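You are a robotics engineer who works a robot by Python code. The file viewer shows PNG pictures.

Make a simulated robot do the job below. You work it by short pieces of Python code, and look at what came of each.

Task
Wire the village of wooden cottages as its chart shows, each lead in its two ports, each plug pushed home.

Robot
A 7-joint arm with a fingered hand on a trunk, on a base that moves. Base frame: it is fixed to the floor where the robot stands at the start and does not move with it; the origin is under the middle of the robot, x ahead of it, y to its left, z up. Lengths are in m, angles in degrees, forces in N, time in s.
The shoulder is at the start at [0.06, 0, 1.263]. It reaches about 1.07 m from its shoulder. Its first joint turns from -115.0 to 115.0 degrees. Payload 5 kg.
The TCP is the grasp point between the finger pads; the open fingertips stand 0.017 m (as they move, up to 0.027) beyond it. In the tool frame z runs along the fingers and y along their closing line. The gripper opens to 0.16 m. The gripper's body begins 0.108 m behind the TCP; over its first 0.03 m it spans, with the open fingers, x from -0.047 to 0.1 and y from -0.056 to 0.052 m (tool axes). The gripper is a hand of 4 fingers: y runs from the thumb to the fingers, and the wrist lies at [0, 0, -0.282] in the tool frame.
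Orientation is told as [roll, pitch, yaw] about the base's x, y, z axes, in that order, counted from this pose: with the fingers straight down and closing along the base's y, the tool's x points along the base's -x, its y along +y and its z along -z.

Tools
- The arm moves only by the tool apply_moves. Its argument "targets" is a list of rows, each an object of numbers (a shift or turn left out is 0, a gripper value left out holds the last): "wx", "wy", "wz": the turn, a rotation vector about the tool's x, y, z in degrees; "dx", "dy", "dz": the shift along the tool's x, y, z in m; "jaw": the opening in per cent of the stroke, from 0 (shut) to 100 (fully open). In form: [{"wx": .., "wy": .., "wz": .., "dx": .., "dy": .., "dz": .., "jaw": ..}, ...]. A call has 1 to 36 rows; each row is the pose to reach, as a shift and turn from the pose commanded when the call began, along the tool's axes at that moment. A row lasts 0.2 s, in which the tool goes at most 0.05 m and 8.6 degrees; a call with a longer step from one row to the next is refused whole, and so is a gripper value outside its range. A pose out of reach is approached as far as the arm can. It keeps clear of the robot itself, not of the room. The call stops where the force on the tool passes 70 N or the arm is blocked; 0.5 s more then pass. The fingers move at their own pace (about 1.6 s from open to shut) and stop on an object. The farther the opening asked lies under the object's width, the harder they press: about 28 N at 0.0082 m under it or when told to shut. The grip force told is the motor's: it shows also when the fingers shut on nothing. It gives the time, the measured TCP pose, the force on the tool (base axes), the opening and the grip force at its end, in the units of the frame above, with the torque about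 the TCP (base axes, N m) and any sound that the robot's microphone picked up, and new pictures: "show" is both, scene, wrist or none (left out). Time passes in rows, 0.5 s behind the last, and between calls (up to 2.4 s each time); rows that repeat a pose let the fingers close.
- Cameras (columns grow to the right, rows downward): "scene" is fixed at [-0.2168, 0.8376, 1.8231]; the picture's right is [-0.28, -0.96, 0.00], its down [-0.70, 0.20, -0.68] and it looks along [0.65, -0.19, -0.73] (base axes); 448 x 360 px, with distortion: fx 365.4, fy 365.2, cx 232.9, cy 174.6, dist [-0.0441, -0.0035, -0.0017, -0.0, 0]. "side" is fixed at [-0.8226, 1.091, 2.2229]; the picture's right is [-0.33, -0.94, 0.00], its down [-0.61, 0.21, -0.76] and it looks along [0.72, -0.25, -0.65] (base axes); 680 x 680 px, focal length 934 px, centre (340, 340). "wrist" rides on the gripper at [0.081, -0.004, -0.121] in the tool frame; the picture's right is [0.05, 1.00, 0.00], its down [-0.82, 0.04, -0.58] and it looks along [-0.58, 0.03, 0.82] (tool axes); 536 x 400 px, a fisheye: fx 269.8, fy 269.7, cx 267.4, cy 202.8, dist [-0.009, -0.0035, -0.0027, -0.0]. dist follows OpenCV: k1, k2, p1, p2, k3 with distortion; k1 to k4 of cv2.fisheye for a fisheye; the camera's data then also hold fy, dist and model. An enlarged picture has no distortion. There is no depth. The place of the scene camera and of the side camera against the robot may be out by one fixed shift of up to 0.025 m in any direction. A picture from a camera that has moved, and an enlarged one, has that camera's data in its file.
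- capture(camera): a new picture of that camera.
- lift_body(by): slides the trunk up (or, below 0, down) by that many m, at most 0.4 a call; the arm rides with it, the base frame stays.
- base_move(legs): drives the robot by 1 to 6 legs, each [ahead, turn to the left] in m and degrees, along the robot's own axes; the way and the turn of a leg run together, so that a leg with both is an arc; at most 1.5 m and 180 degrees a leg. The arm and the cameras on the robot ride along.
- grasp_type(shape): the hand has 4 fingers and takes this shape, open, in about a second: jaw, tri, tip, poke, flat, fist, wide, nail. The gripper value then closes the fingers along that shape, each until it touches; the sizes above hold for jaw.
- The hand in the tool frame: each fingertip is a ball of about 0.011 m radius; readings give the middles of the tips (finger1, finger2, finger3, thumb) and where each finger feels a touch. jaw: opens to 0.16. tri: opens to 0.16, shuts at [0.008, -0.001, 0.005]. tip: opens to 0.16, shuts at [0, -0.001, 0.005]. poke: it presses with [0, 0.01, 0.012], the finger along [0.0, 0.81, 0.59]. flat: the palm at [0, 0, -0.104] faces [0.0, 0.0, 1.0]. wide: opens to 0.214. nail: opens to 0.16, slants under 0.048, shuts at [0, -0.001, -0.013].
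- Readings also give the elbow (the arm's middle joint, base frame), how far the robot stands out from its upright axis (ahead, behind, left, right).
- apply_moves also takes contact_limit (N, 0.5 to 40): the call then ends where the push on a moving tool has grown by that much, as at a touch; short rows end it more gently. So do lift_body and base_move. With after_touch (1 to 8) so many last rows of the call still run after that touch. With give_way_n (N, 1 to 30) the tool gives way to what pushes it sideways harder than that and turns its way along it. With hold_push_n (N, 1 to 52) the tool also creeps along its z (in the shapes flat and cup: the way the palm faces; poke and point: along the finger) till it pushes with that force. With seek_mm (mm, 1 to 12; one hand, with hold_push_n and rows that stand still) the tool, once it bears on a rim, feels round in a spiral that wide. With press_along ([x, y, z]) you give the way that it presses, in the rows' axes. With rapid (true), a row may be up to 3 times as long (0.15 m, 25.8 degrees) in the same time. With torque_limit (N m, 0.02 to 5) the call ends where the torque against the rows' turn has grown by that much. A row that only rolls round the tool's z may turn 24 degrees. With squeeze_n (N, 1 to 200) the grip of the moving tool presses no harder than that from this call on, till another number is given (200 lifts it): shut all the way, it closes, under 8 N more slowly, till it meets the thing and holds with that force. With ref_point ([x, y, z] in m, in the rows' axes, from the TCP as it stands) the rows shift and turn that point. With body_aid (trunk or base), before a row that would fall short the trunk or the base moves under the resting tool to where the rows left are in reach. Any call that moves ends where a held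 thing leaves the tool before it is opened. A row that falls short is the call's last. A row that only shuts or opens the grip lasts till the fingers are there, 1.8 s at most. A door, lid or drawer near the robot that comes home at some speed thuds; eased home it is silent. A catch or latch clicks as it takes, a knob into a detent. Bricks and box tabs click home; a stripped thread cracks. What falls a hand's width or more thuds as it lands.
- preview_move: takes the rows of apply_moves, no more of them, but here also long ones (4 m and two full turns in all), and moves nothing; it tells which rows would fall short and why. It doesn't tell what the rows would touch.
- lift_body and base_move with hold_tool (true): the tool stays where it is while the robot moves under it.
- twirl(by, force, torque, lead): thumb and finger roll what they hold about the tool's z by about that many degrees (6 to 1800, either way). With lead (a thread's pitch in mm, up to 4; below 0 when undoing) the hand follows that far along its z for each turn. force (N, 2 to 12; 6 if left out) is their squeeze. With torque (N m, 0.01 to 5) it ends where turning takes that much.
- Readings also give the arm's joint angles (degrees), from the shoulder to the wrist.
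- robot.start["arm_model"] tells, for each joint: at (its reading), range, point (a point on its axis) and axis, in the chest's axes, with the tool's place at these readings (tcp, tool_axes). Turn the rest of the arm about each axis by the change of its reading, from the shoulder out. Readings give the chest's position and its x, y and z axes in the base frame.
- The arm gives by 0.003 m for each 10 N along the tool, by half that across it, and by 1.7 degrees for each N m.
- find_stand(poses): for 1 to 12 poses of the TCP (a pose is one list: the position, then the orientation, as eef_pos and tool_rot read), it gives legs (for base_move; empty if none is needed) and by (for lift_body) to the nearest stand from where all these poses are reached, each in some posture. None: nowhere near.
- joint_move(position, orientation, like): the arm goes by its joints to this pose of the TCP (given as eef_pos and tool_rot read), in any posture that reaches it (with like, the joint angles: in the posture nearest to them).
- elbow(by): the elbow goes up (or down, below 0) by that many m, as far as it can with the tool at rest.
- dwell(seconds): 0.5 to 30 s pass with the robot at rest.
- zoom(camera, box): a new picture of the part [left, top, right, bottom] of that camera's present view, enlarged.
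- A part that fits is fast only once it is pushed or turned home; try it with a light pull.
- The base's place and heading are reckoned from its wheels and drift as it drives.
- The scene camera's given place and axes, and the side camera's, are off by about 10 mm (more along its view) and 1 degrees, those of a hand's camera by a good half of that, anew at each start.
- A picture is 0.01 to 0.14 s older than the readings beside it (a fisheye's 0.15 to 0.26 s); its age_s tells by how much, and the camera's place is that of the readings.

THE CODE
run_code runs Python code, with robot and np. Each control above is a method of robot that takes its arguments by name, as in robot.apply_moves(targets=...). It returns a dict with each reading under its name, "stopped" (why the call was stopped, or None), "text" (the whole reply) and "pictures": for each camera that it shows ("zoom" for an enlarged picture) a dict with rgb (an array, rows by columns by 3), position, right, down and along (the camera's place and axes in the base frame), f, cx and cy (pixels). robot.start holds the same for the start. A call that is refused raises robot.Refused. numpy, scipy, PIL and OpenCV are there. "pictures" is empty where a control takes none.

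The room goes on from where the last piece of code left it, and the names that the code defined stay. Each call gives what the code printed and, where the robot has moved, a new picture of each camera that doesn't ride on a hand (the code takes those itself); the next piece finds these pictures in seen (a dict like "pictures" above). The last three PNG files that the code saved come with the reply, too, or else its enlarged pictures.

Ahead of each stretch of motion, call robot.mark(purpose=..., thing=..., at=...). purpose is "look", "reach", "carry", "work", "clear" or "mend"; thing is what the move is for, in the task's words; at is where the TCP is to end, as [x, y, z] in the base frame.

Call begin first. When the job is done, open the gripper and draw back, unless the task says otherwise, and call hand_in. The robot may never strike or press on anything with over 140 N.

Request:
begin()

```text
The code runs in /workdir/runs/start0.
time_s: 0.0
eef_pos: [0.5296, 0.0408, 1.1408]
tool_rot: [0.1, 0.1, 0.0]
wrist_force: [-0.1, 0.4, 1.0]
wrist_torque: [0.0, 0.03, 0.0]
opening: 0.1599
finger_force: 0.1
shape: jaw
fingertips: [[0.0303, 0.0899, 0.0073], [0.0, 0.0895, 0.0074], [-0.0301, 0.09, 0.0071], [0.0006, -0.0925, 0.0031]]
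joint angles: [-15.5, 14.7, -11.8, 112.8, -13.0, 61.9, -104.8]
elbow: [0.1932, 0.0296, 1.6277]
trunk travel left (down, up): [-0.872, 0.118]
robot x, y, heading: [-0.0015, 0.0017, 0.0]
stands out: [0.585, 0.302, 0.345, 0.345]
chest position: [-0.0001, -0.0001, 1.2638]
chest axes: [[1.0, 0.0, 0.0], [0.0, 1.0, -0.0001], [0.0, 0.0001, 1.0]]
at 0 s; pictures: scene, side
```

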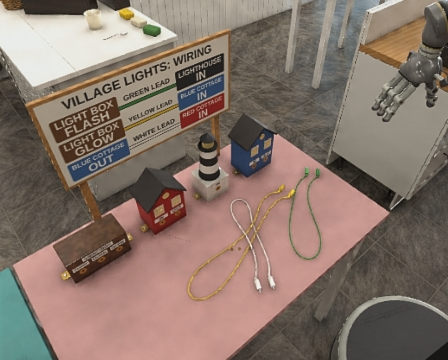

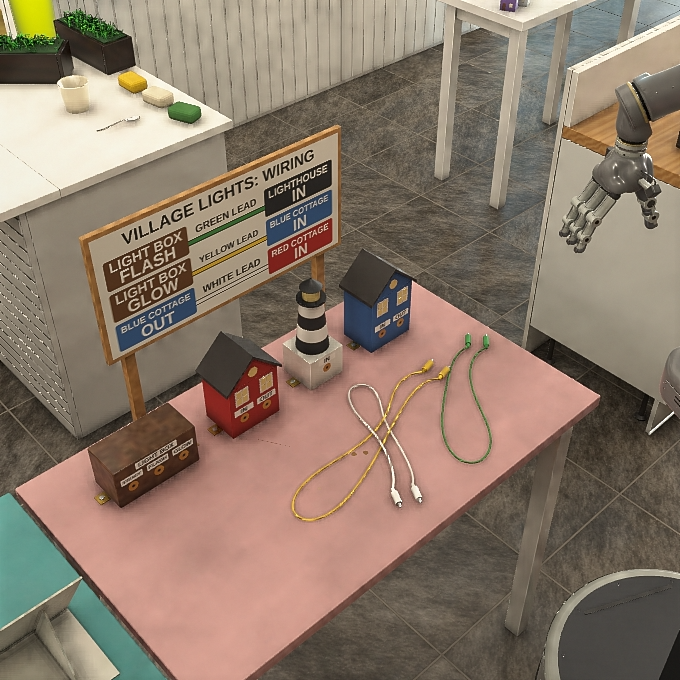

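```python
from PIL import Image
import json
print(robot.start.keys())
for k,v in robot.start['pictures'].items():
    print(k,{a:(b if a!='rgb' else b.shape) for a,b in v.items()})
print(robot.start['arm_model'])
def save(p,name):
    Image.fromarray(np.asarray(p['rgb']).astype('uint8')).save(name)
Z={}
def zm(cam,box,name):
    r=robot.zoom(camera=cam,box=box)
    p=r['pictures']['zoom']
    Z[name]=p
    save(p,name+'.png')
    print(name,{a:(b if a!='rgb' else b.shape) for a,b in p.items()})
    return p
zm('side',[70,110,350,390],'chart')
zm('side',[80,380,220,520],'box')
zm('side',[280,320,520,560],'leads')
```

```text
dict_keys(['stopped', 'text', 'time_s', 'eef_pos', 'tool_rot', 'wrist_force', 'wrist_torque', 'opening', 'finger_force', 'shape', 'fingertips', 'joint angles', 'elbow', 'trunk travel left (down, up)', 'robot x, y, heading', 'stands out', 'chest position', 'chest axes', 'pictures', 'arm_model'])
scene {'position': array([-0.2168,  0.8376,  1.8231]), 'right': array([-0.2755, -0.9613,  0.    ]), 'down': array([-0.7047,  0.2019, -0.6802]), 'along': array([ 0.6539, -0.1874, -0.733 ]), 'f': 365.4, 'cx': 232.9, 'cy': 174.6, 'fy': 365.2, 'dist': array([-0.0441, -0.0035, -0.0017, -0.    ,  0.    ]), 'model': 'radial', 'age_s': 0.032, 'rgb': (360, 448, 3)}
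wrist {'position': array([0.447 , 0.0369, 1.2609]), 'right': array([-5.230e-02,  9.987e-01,  5.000e-04]), 'down': array([0.8159, 0.0424, 0.5767]), 'along': array([ 0.5758,  0.0305, -0.8171]), 'f': 269.8, 'cx': 267.4, 'cy': 202.8, 'fy': 269.7, 'dist': array([-0.009 , -0.0035, -0.0027, -0.    ]), 'model': 'fisheye', 'age_s': 0.175, 'rgb': (400, 536, 3)}
side {'position': array([-0.8226,  1.091 ,  2.2229]), 'right': array([-0.3284, -0.9445,  0.    ]), 'down': array([-0.6138,  0.2134, -0.76  ]), 'along': array([ 0.7179, -0.2496, -0.6499]), 'f': 934.1, 'cx': 340.0, 'cy': 340.0, 'age_s': 0.05, 'rgb': (680, 680, 3)}
{'at': [-15.5, 14.66, -11.75, 112.79, -13.0, 61.93, -104.82], 'range': [[-112.0, 112.0], [-18.0, 155.0], [-147.0, 147.0], [2.0, 147.0], [-164.0, 164.0], [-164.0, 164.0], [-172.0, 172.0]], 'point': [[0.0599, -0.0001, -0.0999], [0.0599, -0.0001, 0.0001], [0.0882, 0.0077, 0.1124], [0.1925, 0.0283, 0.3646], [0.3165, 0.0349, 0.3202], [0.5296, 0.0419, 0.159], [0.5296, 0.0419, 0.089]], 'axis': [[0.0, 0.0001, -1.0], [-0.2672, 0.9636, 0.0001], [0.2438, 0.0675, 0.9675], [-0.0717, 0.9961, -0.0515], [0.7973, 0.0262, -0.6031], [0.2215, 0.8371, -0.5001], [-0.0001, 0.0001, -1.0]], 'slides': [False, False, False, False, False, False, False], 'tcp': [0.5296, 0.0419, -0.1228], 'tool_axes': [[-1.0, 0.0, 0.0001], [0.0, 1.0, 0.0001], [-0.0001, 0.0001, -1.0]]}
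chart {'position': array([-0.8226,  1.091 ,  2.2229]), 'right': array([-0.3284, -0.9445,  0.    ]), 'down': array([-0.6138,  0.2134, -0.76  ]), 'along': array([ 0.7179, -0.2496, -0.6499]), 'f': 2268.6, 'cx': 655.7, 'cy': 558.6, 'age_s': 0.05, 'rgb': (680, 680, 3)}
box {'position': array([-0.8226,  1.091 ,  2.2229]), 'right': array([-0.3284, -0.9445,  0.    ]), 'down': array([-0.6138,  0.2134, -0.76  ]), 'along': array([ 0.7179, -0.2496, -0.6499]), 'f': 4537.3, 'cx': 1262.9, 'cy': -194.3, 'age_s': 0.05, 'rgb': (680, 680, 3)}
leads {'position': array([-0.8226,  1.091 ,  2.2229]), 'right': array([-0.3284, -0.9445,  0.    ]), 'down': array([-0.6138,  0.2134, -0.76  ]), 'along': array([ 0.7179, -0.2496, -0.6499]), 'f': 2646.7, 'cx': 170.0, 'cy': 56.7, 'age_s': 0.05, 'rgb': (680, 680, 3)}
at 0 s; pictures: chart.png, box.png, leads.png
```

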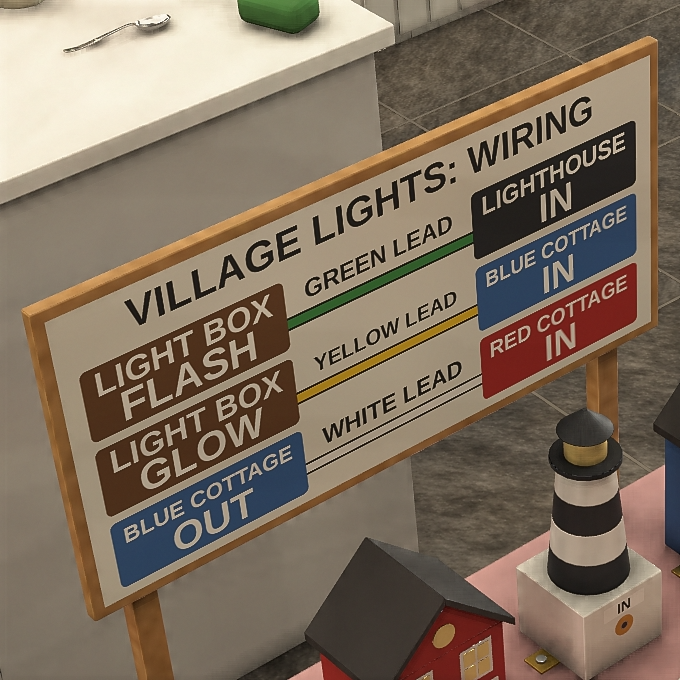

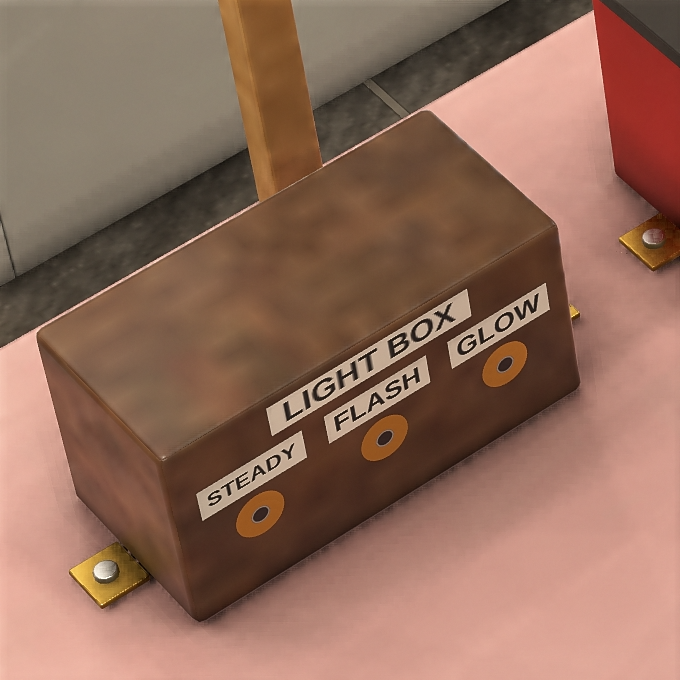

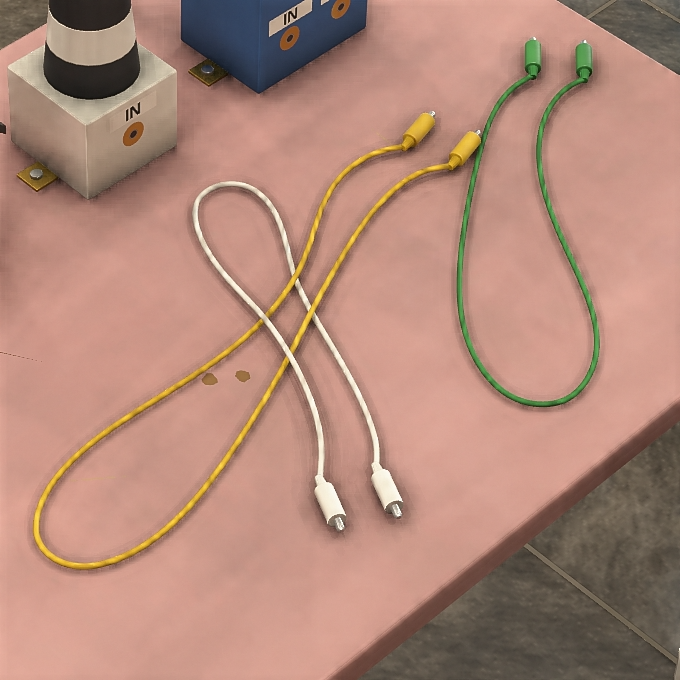

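```python
zm('side',[190,325,303,438],'red')
zm('side',[275,265,425,415],'blue')
zm('side',[405,305,505,405],'plugsYG')
```

```text
red {'position': array([-0.8226,  1.091 ,  2.2229]), 'right': array([-0.3284, -0.9445,  0.    ]), 'down': array([-0.6138,  0.2134, -0.76  ]), 'along': array([ 0.7179, -0.2496, -0.6499]), 'f': 5621.4, 'cx': 902.7, 'cy': 90.3, 'age_s': 0.05, 'rgb': (680, 680, 3)}
blue {'position': array([-0.8226,  1.091 ,  2.2229]), 'right': array([-0.3284, -0.9445,  0.    ]), 'down': array([-0.6138,  0.2134, -0.76  ]), 'along': array([ 0.7179, -0.2496, -0.6499]), 'f': 4234.8, 'cx': 294.7, 'cy': 340.0, 'age_s': 0.05, 'rgb': (680, 680, 3)}
plugsYG {'position': array([-0.8226,  1.091 ,  2.2229]), 'right': array([-0.3284, -0.9445,  0.    ]), 'down': array([-0.6138,  0.2134, -0.76  ]), 'along': array([ 0.7179, -0.2496, -0.6499]), 'f': 6352.2, 'cx': -442.0, 'cy': 238.0, 'age_s': 0.05, 'rgb': (680, 680, 3)}
at 0 s; pictures: red.png, blue.png, plugsYG.png
```

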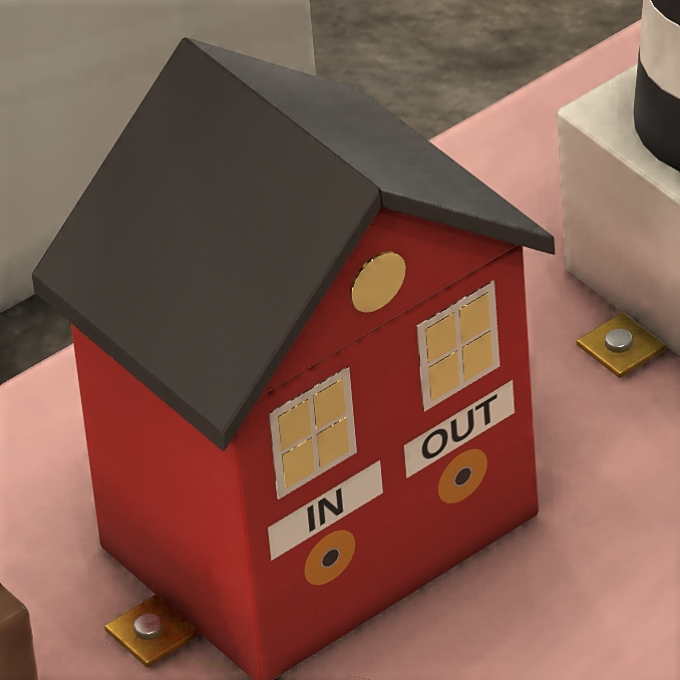

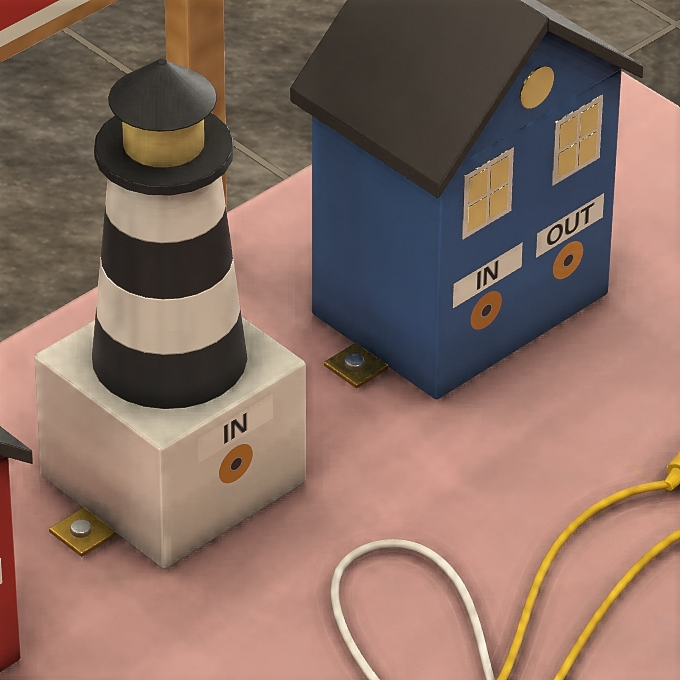

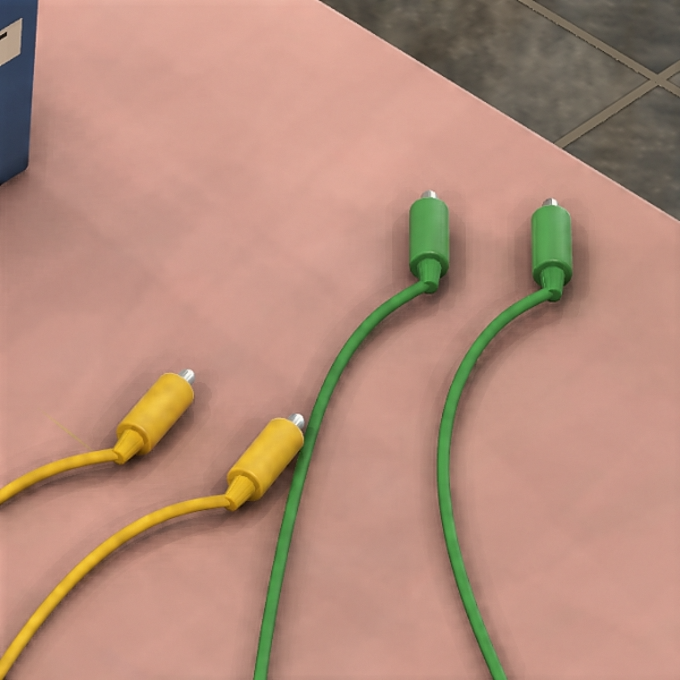

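```python
zm('scene',[50,200,150,290],'s_box')
zm('scene',[120,110,290,246],'s_houses')
zm('scene',[180,150,350,310],'s_leads')
```

```text
s_box {'position': array([-0.2168,  0.8376,  1.8231]), 'right': array([-0.2755, -0.9613,  0.    ]), 'down': array([-0.7047,  0.2019, -0.6802]), 'along': array([ 0.6539, -0.1874, -0.733 ]), 'f': 1420.2, 'cx': 747.2, 'cy': -99.2, 'age_s': 0.032, 'rgb': (358, 448, 3)}
s_houses {'position': array([-0.2168,  0.8376,  1.8231]), 'right': array([-0.2755, -0.9613,  0.    ]), 'down': array([-0.7047,  0.2019, -0.6802]), 'along': array([ 0.6539, -0.1874, -0.733 ]), 'f': 956.7, 'cx': 297.7, 'cy': 169.8, 'age_s': 0.032, 'rgb': (358, 448, 3)}
s_leads {'position': array([-0.2168,  0.8376,  1.8231]), 'right': array([-0.2755, -0.9613,  0.    ]), 'down': array([-0.7047,  0.2019, -0.6802]), 'along': array([ 0.6539, -0.1874, -0.733 ]), 'f': 808.6, 'cx': 151.7, 'cy': 54.4, 'age_s': 0.032, 'rgb': (358, 448, 3)}
at 0 s; pictures: s_box.png, s_houses.png, s_leads.png
```

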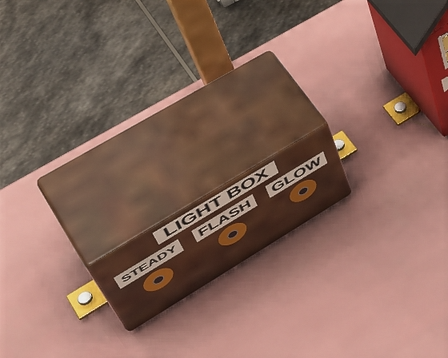

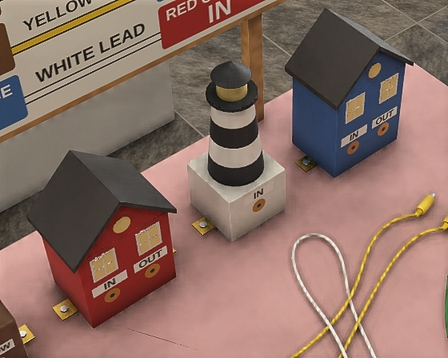

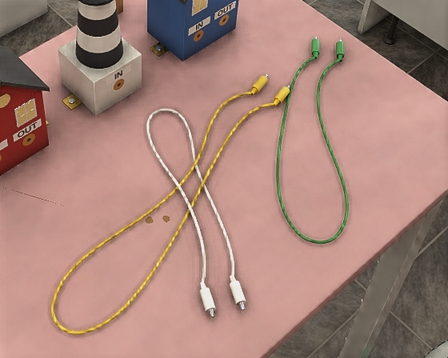

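```python
import cv2
def ray(p,u,v):
    f=p['f'];fy=p.get('fy',f)
    x=(u-p['cx'])/f;y=(v-p['cy'])/fy
    m=p.get('model')
    if m=='fisheye':
        K=np.array([[f,0,p['cx']],[0,fy,p['cy']],[0,0,1.]])
        td=np.hypot(x,y);th=td;k=p['dist']
        for i in range(20):
            th=td/(1+k[0]*th**2+k[1]*th**4+k[2]*th**6+k[3]*th**8)
        s=np.sin(th)/max(td,1e-9)
        d=x*s*p['right']+y*s*p['down']+np.cos(th)*p['along']
    else:
        if m=='radial':
            K=np.array([[f,0,p['cx']],[0,fy,p['cy']],[0,0,1.]])
            x,y=cv2.undistortPoints(np.array([[[u,v]]],float),K,np.array(p['dist']))[0,0]
        d=x*p['right']+y*p['down']+p['along']
    return np.array(p['position'],float),d/np.linalg.norm(d)
def proj(p,X):
    d=np.array(X,float)-p['position'];x,y,z=d@p['right'],d@p['down'],d@p['along']
    f=p['f'];fy=p.get('fy',f);m=p.get('model')
    if m=='fisheye':
        r=np.hypot(x,y);th=np.arctan2(r,z);k=p['dist']
        td=th*(1+k[0]*th**2+k[1]*th**4+k[2]*th**6+k[3]*th**8)
        return np.array([p['cx']+f*td*x/r,p['cy']+fy*td*y/r])
    x/=z;y/=z
    if m=='radial':
        k=p['dist'];r2=x*x+y*y;c=1+k[0]*r2+k[1]*r2**2+k[4]*r2**3
        x,y=x*c+2*k[2]*x*y+k[3]*(r2+2*x*x),y*c+k[2]*(r2+2*y*y)+2*k[3]*x*y
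    return np.array([p['cx']+f*x,p['cy']+fy*y])
def tri(rs):
    A=np.zeros((3,3));b=np.zeros(3)
    for o,d in rs:
        M=np.eye(3)-np.outer(d,d);A+=M;b+=M@o
    X=np.linalg.solve(A,b)
    return X,[np.linalg.norm(np.cross(X-o,d)) for o,d in rs]
def onz(p,u,v,z):
    o,d=ray(p,u,v);return o+d*(z-o[2])/d[2]
np.set_printoptions(precision=4,suppress=True)
pairs={'steady':(('box',260,514),('s_box',158.5,279.5)),
'flash':(('box',384.5,438),('s_box',232.5,234)),
'glow':(('box',505,364),('s_box',303,190.5)),
'redin':(('red',330,558),('s_houses',112,295.5)),
'redout':(('red',462.5,476.5),('s_houses',155,270.5)),
'lh':(('blue',236,463.5),('s_houses',259,205.5)),
'bluein':(('blue',486,311),('s_houses',353,147)),
'blueout':(('blue',568,260),('s_houses',384,128.5)),
'screwbox':(('box',106,570),('s_box',85,297)),
'g1':(('plugsYG',429,235),('s_leads',315,47)),
'g2':(('plugsYG',552,243),('s_leads',340,49)),
'y1':(('plugsYG',156,414),('s_leads',260,84)),
'y2':(('plugsYG',265,459),('s_leads',281.5,96)),
'w1':(('leads',329,501),('s_leads',207,298)),
'w2':(('leads',386,489),('s_leads',237,292)),
}
for k,v in pairs.items():
    print(k,*tri([ray(Z[a],u,w) for a,u,w in v]))
save(robot.start['pictures']['wrist'],'w0.png')
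```

```text
steady [0.3224 1.0821 0.9638] [np.float64(0.006205070275248845), np.float64(0.00620507027524914)]
flash [0.3416 1.033  0.9664] [np.float64(0.006512018080445785), np.float64(0.006512018080446025)]
glow [0.3603 0.9842 0.9697] [np.float64(0.006829069548028002), np.float64(0.006829069548027978)]
redin [0.4059 0.8589 0.9802] [np.float64(0.007702200053427543), np.float64(0.00770220005342789)]
redout [0.4305 0.809  0.9758] [np.float64(0.0069390151856307996), np.float64(0.006939015185630682)]
lh [0.4682 0.678  1.0001] [np.float64(0.009572692652498637), np.float64(0.009572692652498691)]
bluein [0.5248 0.5443 1.0024] [np.float64(0.012203394079063259), np.float64(0.012203394079063248)]
blueout [0.5509 0.4947 0.9967] [np.float64(0.01261949088501393), np.float64(0.012619490885013972)]
screwbox [0.3428 1.1394 0.9322] [np.float64(0.006038653301047601), np.float64(0.006038653301047656)]
g1 [0.5629 0.3268 0.8856] [np.float64(0.015176034883927787), np.float64(0.015176034883928019)]
g2 [0.5718 0.2746 0.8585] [np.float64(0.014862783663425678), np.float64(0.014862783663425722)]
y1 [0.489  0.4544 0.9132] [np.float64(0.01307098059149276), np.float64(0.013070980591492868)]
y2 [0.465  0.4284 0.906 ] [np.float64(0.013553205646743154), np.float64(0.01355320564674324)]
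w1 [0.1967 0.6386 0.8967] [np.float64(0.009929553902514005), np.float64(0.009929553902514003)]
w2 [0.1961 0.5992 0.8929] [np.float64(0.01022475183931115), np.float64(0.010224751839311336)]
at 0 s; pictures: w0.png
```

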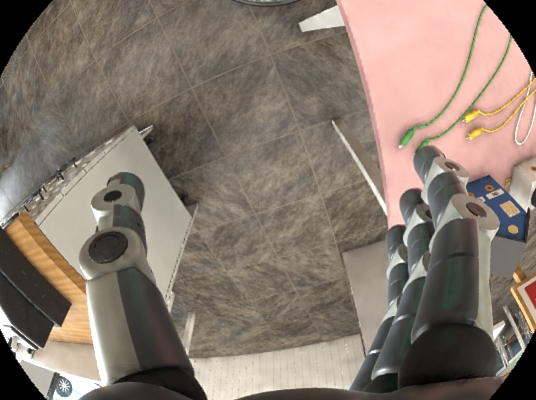

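```python
zm('wrist',[380,50,536,200],'w0a')
zm('wrist',[440,130,536,250],'w0b')
zm('side',[360,460,450,550],'plugsW')
```

```text
w0a {'position': array([0.447 , 0.0369, 1.2609]), 'right': array([-0.0523,  0.9987,  0.0005]), 'down': array([0.8159, 0.0424, 0.5767]), 'along': array([ 0.5758,  0.0305, -0.8171]), 'f': 251.3, 'cx': -3.0, 'cy': 538.6, 'age_s': 0.175, 'rgb': (536, 536, 3)}
w0b {'position': array([0.447 , 0.0369, 1.2609]), 'right': array([-0.0523,  0.9987,  0.0005]), 'down': array([0.8159, 0.0424, 0.5767]), 'along': array([ 0.5758,  0.0305, -0.8171]), 'f': 574.0, 'cx': -430.5, 'cy': 316.5, 'age_s': 0.175, 'rgb': (536, 536, 3)}
plugsW {'position': array([-0.8226,  1.091 ,  2.2229]), 'right': array([-0.3284, -0.9445,  0.    ]), 'down': array([-0.6138,  0.2134, -0.76  ]), 'along': array([ 0.7179, -0.2496, -0.6499]), 'f': 7058.0, 'cx': -151.1, 'cy': -906.7, 'age_s': 0.05, 'rgb': (680, 680, 3)}
at 0 s; pictures: w0a.png, w0b.png, plugsW.png
```

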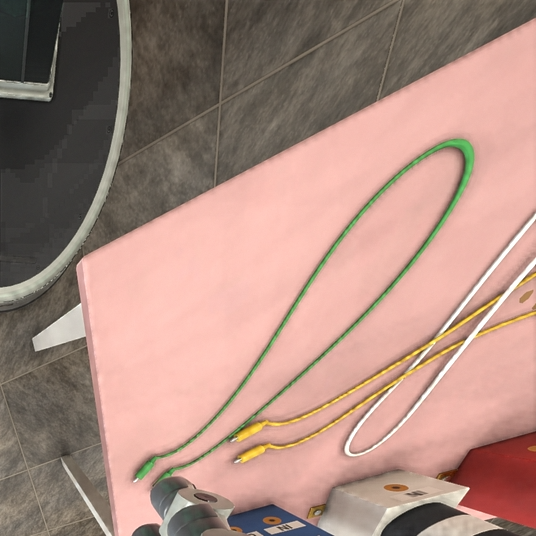

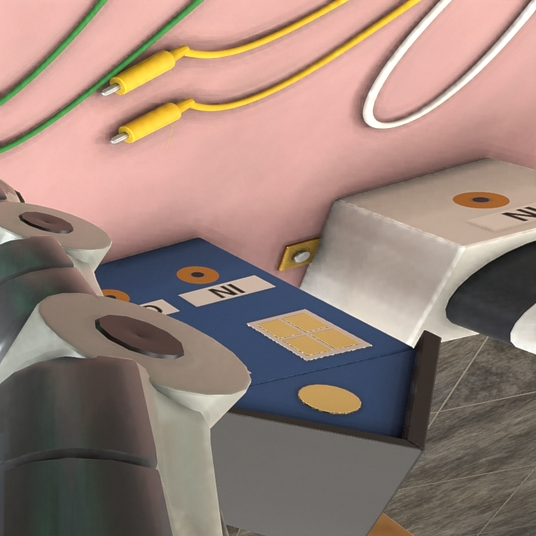

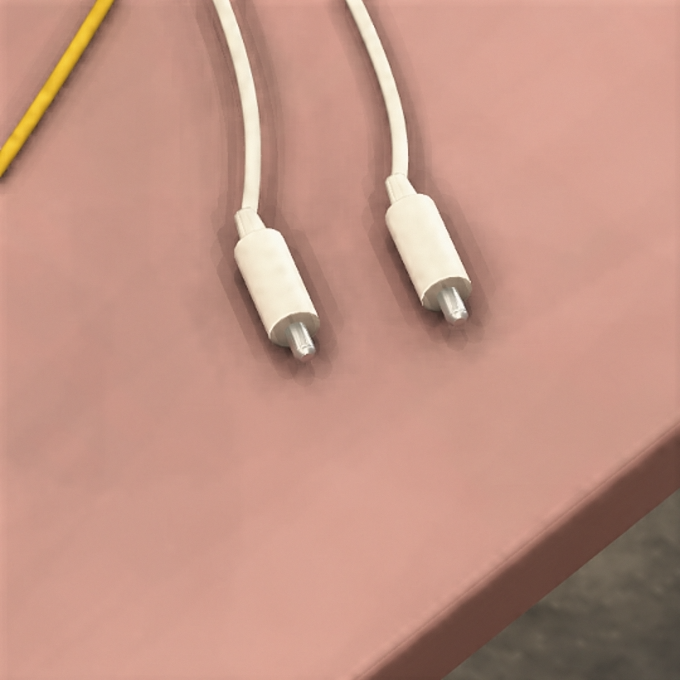

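```python
from scipy.optimize import least_squares
from scipy.spatial.transform import Rotation as Rot
Z['side']=robot.start['pictures']['side'];Z['scene']=robot.start['pictures']['scene'];Z['w0']=robot.start['pictures']['wrist']
camof=lambda n:'scene' if n.startswith('s_') or n=='scene' else ('wrist' if n.startswith('w0') else 'side')
obs={k:list(v) for k,v in pairs.items()}
obs['lh'].append(('w0b',481,200));obs['bluein'].append(('w0b',198,274.5))
obs['y1'].append(('w0b',150,123));obs['y2'].append(('w0b',142,73));obs['g2'].append(('w0a',146,469))
obs['screwblue']=[('blue',355,360),('s_houses',307,162),('w0b',301,256)]
obs['screwlh']=[('blue',80,527),('s_houses',204,224)]
obs['screwred']=[('red',147,625),('s_houses',65,308)]
obs['corner']=[('side',599.5,398),('scene',389,211),('w0a',84,261)]
obs['bwin']=[('blue',537,87),('s_houses',375,71),('w0b',330,398)]
obs['rwin']=[('red',378,282),('s_houses',122,225)]
obs['stain']=[('leads',242,376),('s_leads',166,219),('w0a',526,297)]
obs['bluebl']=[('blue',437,399),('s_houses',335,177),('w0b',200,238)]
obs['lhtl']=[('blue',161,450),('s_houses',230,203),('w0b',463,246)]
def adj(p,c):
    q=dict(p);R=Rot.from_rotvec(c[3:]).as_matrix()
    q['position']=p['position']+c[:3]
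    for a in('right','down','along'):q[a]=R@p[a]
    return q
names=list(obs)
X0=np.array([tri([ray(Z[a],u,w) for a,u,w in obs[k]])[0] for k in names])
def res(x):
    C={'scene':x[0:6],'side':x[6:12],'wrist':x[12:18]};X=x[18:].reshape(-1,3);r=[]
    P=dict(zip(names,X))
    for k in names:
        for a,u,w in obs[k]:
            s=1.5 if a not in('side','scene') else 1.0
            r+=list((proj(adj(Z[a],C[camof(a)]),P[k])-[u,w])/s)
    for c,(sp,sr) in {'scene':(.016,1),'side':(.016,1),'wrist':(.004,.4)}.items():
        r+=list(C[c][:3]/sp)+list(C[c][3:]/np.radians(sr))
    for grp in(['g1','g2','y1','y2','w1','w2'],['screwbox','screwblue','screwlh','screwred'],['corner','stain','bluebl'],['steady','flash','glow'],['redin','redout'],['bluein','blueout']):
        zs=np.array([P[g][2] for g in grp]);r+=list((zs-zs.mean())/0.0007)
    r.append((P['g1'][2]-P['stain'][2]-0.007)/0.002);r.append((P['screwbox'][2]-P['stain'][2]-0.005)/0.002)
    return np.array(r)
s=least_squares(res,np.r_[np.zeros(18),X0.ravel()],x_scale=0.01)
print(s.cost);x=s.x
C={'scene':x[0:6],'side':x[6:12],'wrist':x[12:18]}
for c in C:print(c,C[c][:3],np.degrees(C[c][3:]))
P=dict(zip(names,x[18:].reshape(-1,3)))
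cov=np.linalg.inv(s.jac.T@s.jac);sd=np.sqrt(np.diag(cov))[18:].reshape(-1,3)
for k,e in zip(names,sd):print(k,P[k],e)
```

```text
138.78246323300087
scene [ 0.0065 -0.0059 -0.0005] [-0.4274  0.3778  0.1037]
side [ 0.0186 -0.0153  0.0103] [0.4366 0.8054 0.7618]
wrist [-0.0016  0.0013 -0.0006] [-0.8083  1.0773 -0.122 ]
steady [0.3589 1.0886 0.9097] [0.0074 0.0086 0.0069]
flash [0.3812 1.0377 0.9096] [0.0072 0.0082 0.0069]
glow [0.4037 0.9868 0.9096] [0.0071 0.0079 0.0069]
redin [0.4688 0.8534 0.9015] [0.0084 0.007  0.0085]
redout [0.4913 0.8023 0.9014] [0.0083 0.0068 0.0085]
lh [0.5665 0.652  0.8904] [0.0059 0.006  0.0063]
bluein [0.6326 0.504  0.8891] [0.0058 0.0054 0.0062]
blueout [0.6555 0.4525 0.8891] [0.006  0.0053 0.0063]
screwbox [0.3776 1.1485 0.8787] [0.0074 0.0091 0.0064]
g1 [0.5855 0.3169 0.8584] [0.0055 0.0048 0.0064]
g2 [0.5693 0.2803 0.8582] [0.0053 0.0047 0.0064]
y1 [0.5354 0.4338 0.8577] [0.0053 0.005  0.0063]
y2 [0.505  0.4093 0.8578] [0.0051 0.0048 0.0063]
w1 [0.2206 0.6278 0.8582] [0.0053 0.0057 0.0064]
w2 [0.218  0.5884 0.8582] [0.0052 0.0056 0.0064]
screwblue [0.6205 0.5749 0.8839] [0.006  0.0057 0.0063]
screwlh [0.5593 0.7295 0.8811] [0.0063 0.0064 0.0064]
screwred [0.4783 0.914  0.881 ] [0.0067 0.0074 0.0064]
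corner [0.3411 0.1258 0.8527] [0.0046 0.0044 0.0064]
bwin [0.6446 0.4776 1.0108] [0.0055 0.0052 0.0054]
rwin [0.4795 0.8273 1.0084] [0.0102 0.0069 0.0098]
stain [0.3465 0.6437 0.8544] [0.0055 0.0058 0.0064]
bluebl [0.6199 0.5325 0.8519] [0.0059 0.0055 0.0065]
lhtl [0.5978 0.6804 0.8813] [0.0062 0.0062 0.0065]
at 0 s; pictures: none, as the robot has not moved
```

```python
obs['screwblue']=obs['screwblue'][:2]
obs.pop('lhtl');obs['lhtr']=[('blue',305,364),('s_houses',285,173),('w0b',463,246)]
names=list(obs)
X0=np.array([tri([ray(Z[a],u,w) for a,u,w in obs[k]])[0] for k in names])
s=least_squares(res,np.r_[np.zeros(18),X0.ravel()],x_scale=0.01,loss='soft_l1')
print(s.cost);x=s.x
C={'scene':x[0:6],'side':x[6:12],'wrist':x[12:18]}
for c in C:print(c,C[c][:3],np.degrees(C[c][3:]))
P=dict(zip(names,x[18:].reshape(-1,3)))
cov=np.linalg.inv(s.jac.T@s.jac);sd=np.sqrt(np.diag(cov))[18:].reshape(-1,3)
for k,e in zip(names,sd):print(k,P[k],[np.round(proj(adj(Z[a],C[camof(a)]),P[k])-[u,w],1) for a,u,w in obs[k]])
```

```text
8.999908487800163
scene [ 0.0026  0.0047 -0.0069] [-0.6803 -0.3547 -0.0934]
side [ 0.002  -0.0008  0.0055] [0.163  0.1736 0.7518]
wrist [-0.0003 -0.0002  0.0001] [-0.2829  0.2033 -0.0151]
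steady [0.3751 1.0967 0.8975] [array([-0., -0.]), array([0.1, 0. ])]
flash [0.398  1.0451 0.8975] [array([-0.1, -0.1]), array([0.2, 0.2])]
glow [0.4212 0.9933 0.8975] [array([-0.2, -0.1]), array([0.3, 0.3])]
redin [0.4838 0.8584 0.8944] [array([-0.2,  0.1]), array([ 0.7, -0.3])]
redout [0.5071 0.8065 0.8944] [array([ 0.4, -0. ]), array([-2.2,  0. ])]
lh [0.5723 0.6575 0.8959] [array([-0.1, -0. ]), array([ 0.1, -0.2]), array([-0. , -0.1])]
bluein [0.6394 0.5084 0.8951] [array([-0.2, -0.3]), array([0.3, 0.6]), array([-0.1, -0.2])]
blueout [0.6628 0.4564 0.8951] [array([ 0.1, -0.2]), array([-0.4,  0.4])]
screwbox [0.3986 1.1579 0.8609] [array([-0.3,  0.2]), array([ 0.6, -0.2])]
g1 [0.5947 0.3187 0.8621] [array([-0.1,  0.1]), array([ 0.8, -0.5])]
g2 [0.5778 0.2822 0.8623] [array([-0.2,  0.5]), array([0.5, 0.2]), array([-1.2,  1.6])]
y1 [0.5426 0.4374 0.8619] [array([ 0. , -0.2]), array([-0.1,  0.1]), array([ 0.1, -0.3])]
y2 [0.5121 0.4127 0.8617] [array([ 0.2, -0. ]), array([ 0.4, -0.8]), array([0.6, 0.3])]
w1 [0.2238 0.6338 0.862 ] [array([ 0.1, -0. ]), array([-0.2,  0. ])]
w2 [0.2213 0.5943 0.862 ] [array([0.1, 0.1]), array([-0.1, -0.1])]
screwblue [0.6622 0.5674 0.8608] [array([0.2, 0. ]), array([-0.6, -0.1])]
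screwlh [0.5903 0.7291 0.8608] [array([ 0.3, -0.1]), array([-1.1,  0.3])]
screwred [0.5058 0.9183 0.8607] [array([ 0.2, -0.1]), array([-1.1,  0.4])]
corner [0.3495 0.1268 0.8557] [array([ 0.1, -3. ]), array([0.1, 1. ]), array([ 0.3, -0.1])]
bwin [0.6506 0.4821 1.0169] [array([0.1, 0.4]), array([ 0. , -0.5]), array([0. , 0.3])]
rwin [0.4942 0.8323 1.0023] [array([-0., -0.]), array([0., 0.])]
stain [0.352  0.6492 0.8558] [array([0.1, 0.1]), array([-0.2, -0. ]), array([-0. ,  0.1])]
bluebl [0.6275 0.5372 0.8561] [array([-0.2, -0.3]), array([-0.4,  0.6]), array([-0.5, -0.7])]
lhtr [0.591  0.6174 0.9306] [array([-0.1,  0.5]), array([ 0.4, -2.7]), array([ 0. , -0.1])]
at 0 s; pictures: none, as the robot has not moved
```

```python
A=lambda n:adj(Z[n],C[camof(n)])
pp=np.array([P[k] for k in['steady','flash','glow','lh','bluein','blueout']])
d=np.linalg.svd(pp[:,:2]-pp[:,:2].mean(0))[2][0];d*=np.sign(d[1])
V=np.array([d[0],d[1],0]);U=np.array([d[1],-d[0],0]);HU=np.degrees(np.arctan2(U[1],U[0]));print('heading',HU)
uv=lambda X:np.array([X@U,X@V,X[2]])
for k in names:print(k,uv(P[k]))
ZT=0.8555
ends={'g1':('plugsYG',(429,194),(430,288)),'g2':('plugsYG',(551,202),(554,296)),'y1':('plugsYG',(191,374),(120,457)),'y2':('plugsYG',(299,418),(232,503)),'w1':('plugsW',(306,355),(246,212)),'w2':('plugsW',(459,319),(397,178))}
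for k,(n,a,b) in ends.items():
    t=onz(A(n),*a,ZT+.007);e=onz(A(n),*b,ZT+.007);dd=t-e
    print(k,'tip',t,'tail',e,'len',np.linalg.norm(dd),'heading',np.degrees(np.arctan2(dd[1],dd[0])),'rel',np.degrees(np.arctan2(dd[1],dd[0]))-HU)
print('dia',40/6352*np.linalg.norm(P['g1']-Z['side']['position']))
cab={'g':[(533,76),(505,97),(485,135),(468,200),(459,280),(465,340),(490,385),(540,405),(585,385),(597,335),(580,280),(555,220),(539,160),(548,110),(585,80)],
'y':[(405,147),(365,157),(330,190),(312,245),(290,290),(230,345),(160,395),(90,440),(45,495),(37,540),(75,567),(130,552),(190,500),(240,435),(290,360),(330,275),(370,210),(410,178),(452,166)],
'w':[(321,478),(317,420),(290,358),(250,305),(205,250),(196,210),(225,183),(265,195),(285,245),(310,315),(355,390),(374,430),(377,466)]}
for k,v in cab.items():
    Q=np.array([onz(A('leads'),*a,ZT+.002) for a in v]);print(k,np.linalg.norm(np.diff(Q,axis=0),axis=1).sum())
for n,a in {'tl':(15,491),'fl':(178,680),'fr':(599,398),'br':(412,281)}.items():print(n,uv(onz(A('side'),*a,ZT)))
# top view
def topview(p,z,u0,u1,v0,v1,s=800):
    uu,vv=np.meshgrid(np.arange(u1,u0,-1/s),np.arange(v1,v0,-1/s),indexing='ij')
    X=uu[...,None]*U+vv[...,None]*V+np.array([0,0,z]);dd=X-p['position']
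    x=dd@p['right']/(dd@p['along'])*p['f']+p['cx'];y=dd@p['down']/(dd@p['along'])*p['f']+p['cy']
    return cv2.remap(np.asarray(p['rgb']).astype('uint8'),x.astype('f4'),y.astype('f4'),cv2.INTER_CUBIC)
Image.fromarray(topview(A('side'),ZT,0.3,1.0,-0.1,1.0)).save('top.png')
Image.fromarray(topview(A('side'),0,-0.6,1.4,-0.8,1.4,350)).save('floor.png')
# roof points
for n,a,b in [('redapex',('red',381,190),('s_houses',121,197)),('redeave',('red',553,240),('s_houses',176,207)),('blueapex',('blue',549,22),('s_houses',380,50)),('lhtop',('blue',163,59),('s_houses',233,60)),('boxtop',('box',556,224),('s_box',328,128))]:
    X,e=tri([ray(A(q[0]),*q[1:]) for q in(a,b)]);print(n,uv(X),e[0])
```

```text
heading 24.208437952981882
steady [0.7918 0.8465 0.8975]
flash [0.7916 0.7899 0.8975]
glow [0.7915 0.7332 0.8975]
redin [0.7933 0.5845 0.8944]
redout [0.7932 0.5277 0.8944]
lh [0.7916 0.365  0.8959]
bluein [0.7916 0.2015 0.8951]
blueout [0.7917 0.1445 0.8951]
screwbox [0.8384 0.8926 0.8609]
g1 [0.6731 0.0468 0.8621]
g2 [0.6427 0.0205 0.8623]
y1 [0.6742 0.1765 0.8619]
y2 [0.6363 0.1664 0.8617]
w1 [0.464  0.4863 0.862 ]
w2 [0.4455 0.4513 0.862 ]
screwblue [0.8367 0.246  0.8608]
screwlh [0.8373 0.423  0.8608]
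screwred [0.8378 0.6301 0.8607]
corner [ 0.3707 -0.0277  0.8557]
bwin [0.7911 0.1729 1.0169]
rwin [0.792  0.5565 1.0023]
stain [0.5872 0.4477 0.8558]
bluebl [0.7926 0.2327 0.8561]
lhtr [0.7922 0.3207 0.9306]
g1 tip [0.6134 0.3103 0.8625] tail [0.5699 0.3296 0.8625] len 0.04758080138711931 heading -23.958238057410775 rel -48.166676010392656
g2 tip [0.5968 0.2737 0.8625] tail [0.5535 0.293  0.8625] len 0.04744302797339883 heading -24.00004984779761 rel -48.208487800779494
y1 tip [0.5559 0.4198 0.8625] tail [0.5267 0.4564 0.8625] len 0.046763612198755335 heading -51.379074006230134 rel -75.58751195921201
y2 tip [0.5256 0.3953 0.8625] tail [0.4958 0.4311 0.8625] len 0.046544353625698295 heading -50.23399378889306 rel -74.44243174187494
w1 tip [0.1982 0.6351 0.8625] tail [0.2454 0.6328 0.8625] len 0.047207848555878784 heading 177.30187148757264 rel 153.09343353459076
w2 tip [0.1968 0.5952 0.8625] tail [0.2437 0.5929 0.8625] len 0.04696896901720684 heading 177.18171255008457 rel 152.9732745971027
dia 0.013294693702177071
g 0.7593284396553984
y 1.0032863993248144
w 0.6181958532057346
tl [0.9681 1.0036 0.8555]
fl [0.4398 1.0004 0.8555]
fr [ 0.3663 -0.0194  0.8555]
br [ 0.9153 -0.0236  0.8555]
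redapex [0.805  0.5443 1.0274] 0.0015500310893963032
redeave [0.7983 0.4811 0.9708] 0.001278719931859283
blueapex [0.7528 0.208  1.0933] 0.00025616136586273245
lhtop [0.8538 0.3498 1.0889] 0.0002862358575211342
boxtop [0.7876 0.7026 0.9565] 0.0013947832944230104
at 0 s; pictures: top.png, floor.png
```

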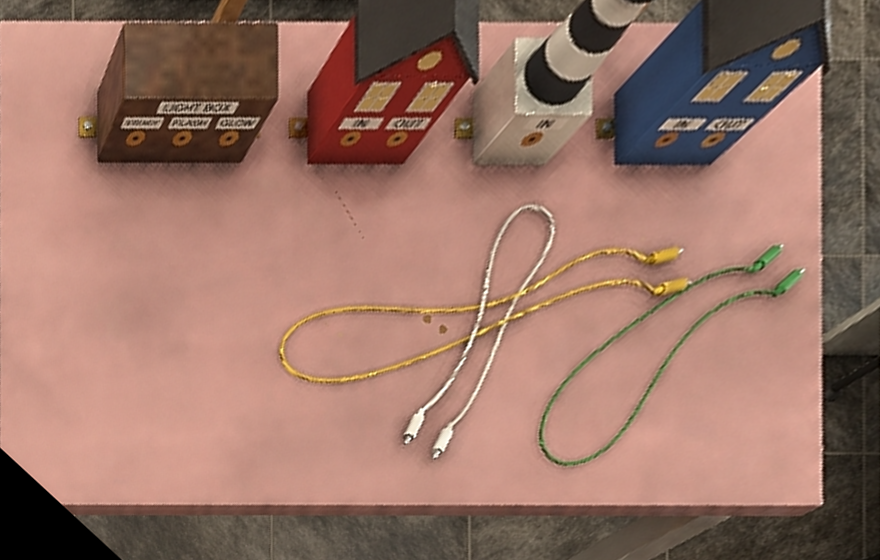

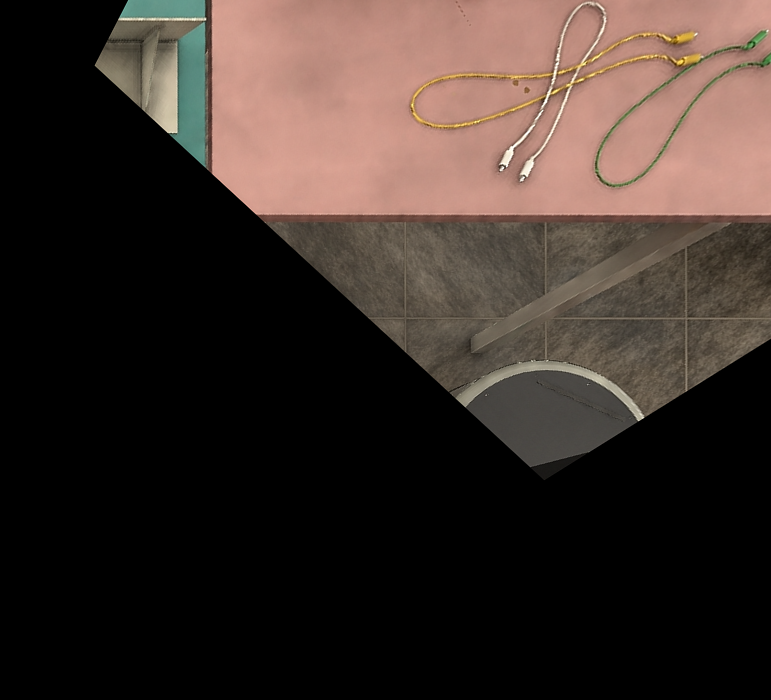

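```python
robot.mark(purpose='reach',thing='plug of the first lead',at=[0.53,0.04,1.14])
r=robot.grasp_type(shape='nail')
print(r['text'])
zm('side',[540,100,680,270],'hand')
p=robot.capture(camera='wrist')['pictures']['wrist'];save(p,'w1.png')
zm('scene',[350,30,448,130],'s_hand')
```

```text
time_s: 0.9
eef_pos: [0.5296, 0.0408, 1.1408]
tool_rot: [0.1, 0.1, 0.0]
wrist_force: [-0.1, 0.2, -1.2]
wrist_torque: [-0.02, -0.03, 0.01]
opening: 0.1599
finger_force: 0.1
shape: nail
fingertips: [[0.0301, 0.1244, -0.0143], [0.0, 0.0895, 0.0074], [-0.031, 0.1243, -0.0145], [-0.0002, -0.0936, 0.0038]]
joint angles: [-15.5, 14.7, -11.8, 112.8, -13.0, 61.9, -104.8]
elbow: [0.1932, 0.0296, 1.6277]
trunk travel left (down, up): [-0.872, 0.118]
robot x, y, heading: [-0.0015, 0.0017, 0.0]
stands out: [0.585, 0.302, 0.345, 0.345]
chest position: [-0.0001, -0.0001, 1.2638]
chest axes: [[1.0, 0.0, -0.0001], [0.0, 1.0, -0.0001], [0.0001, 0.0001, 1.0]]
hand {'position': array([-0.8226,  1.091 ,  2.2229]), 'right': array([-0.3284, -0.9445,  0.    ]), 'down': array([-0.6138,  0.2134, -0.76  ]), 'along': array([ 0.7179, -0.2496, -0.6499]), 'f': 3736.6, 'cx': -680.0, 'cy': 960.0, 'age_s': 0.046, 'rgb': (680, 680, 3)}
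s_hand {'position': array([-0.2168,  0.8376,  1.8231]), 'right': array([-0.2755, -0.9613,  0.    ]), 'down': array([-0.7047,  0.2019, -0.6802]), 'along': array([ 0.6539, -0.1874, -0.733 ]), 'f': 1271.8, 'cx': -363.9, 'cy': 514.1, 'age_s': 0.028, 'rgb': (358, 448, 3)}
at 1 s; pictures: scene, side, hand.png, w1.png, s_hand.png
```

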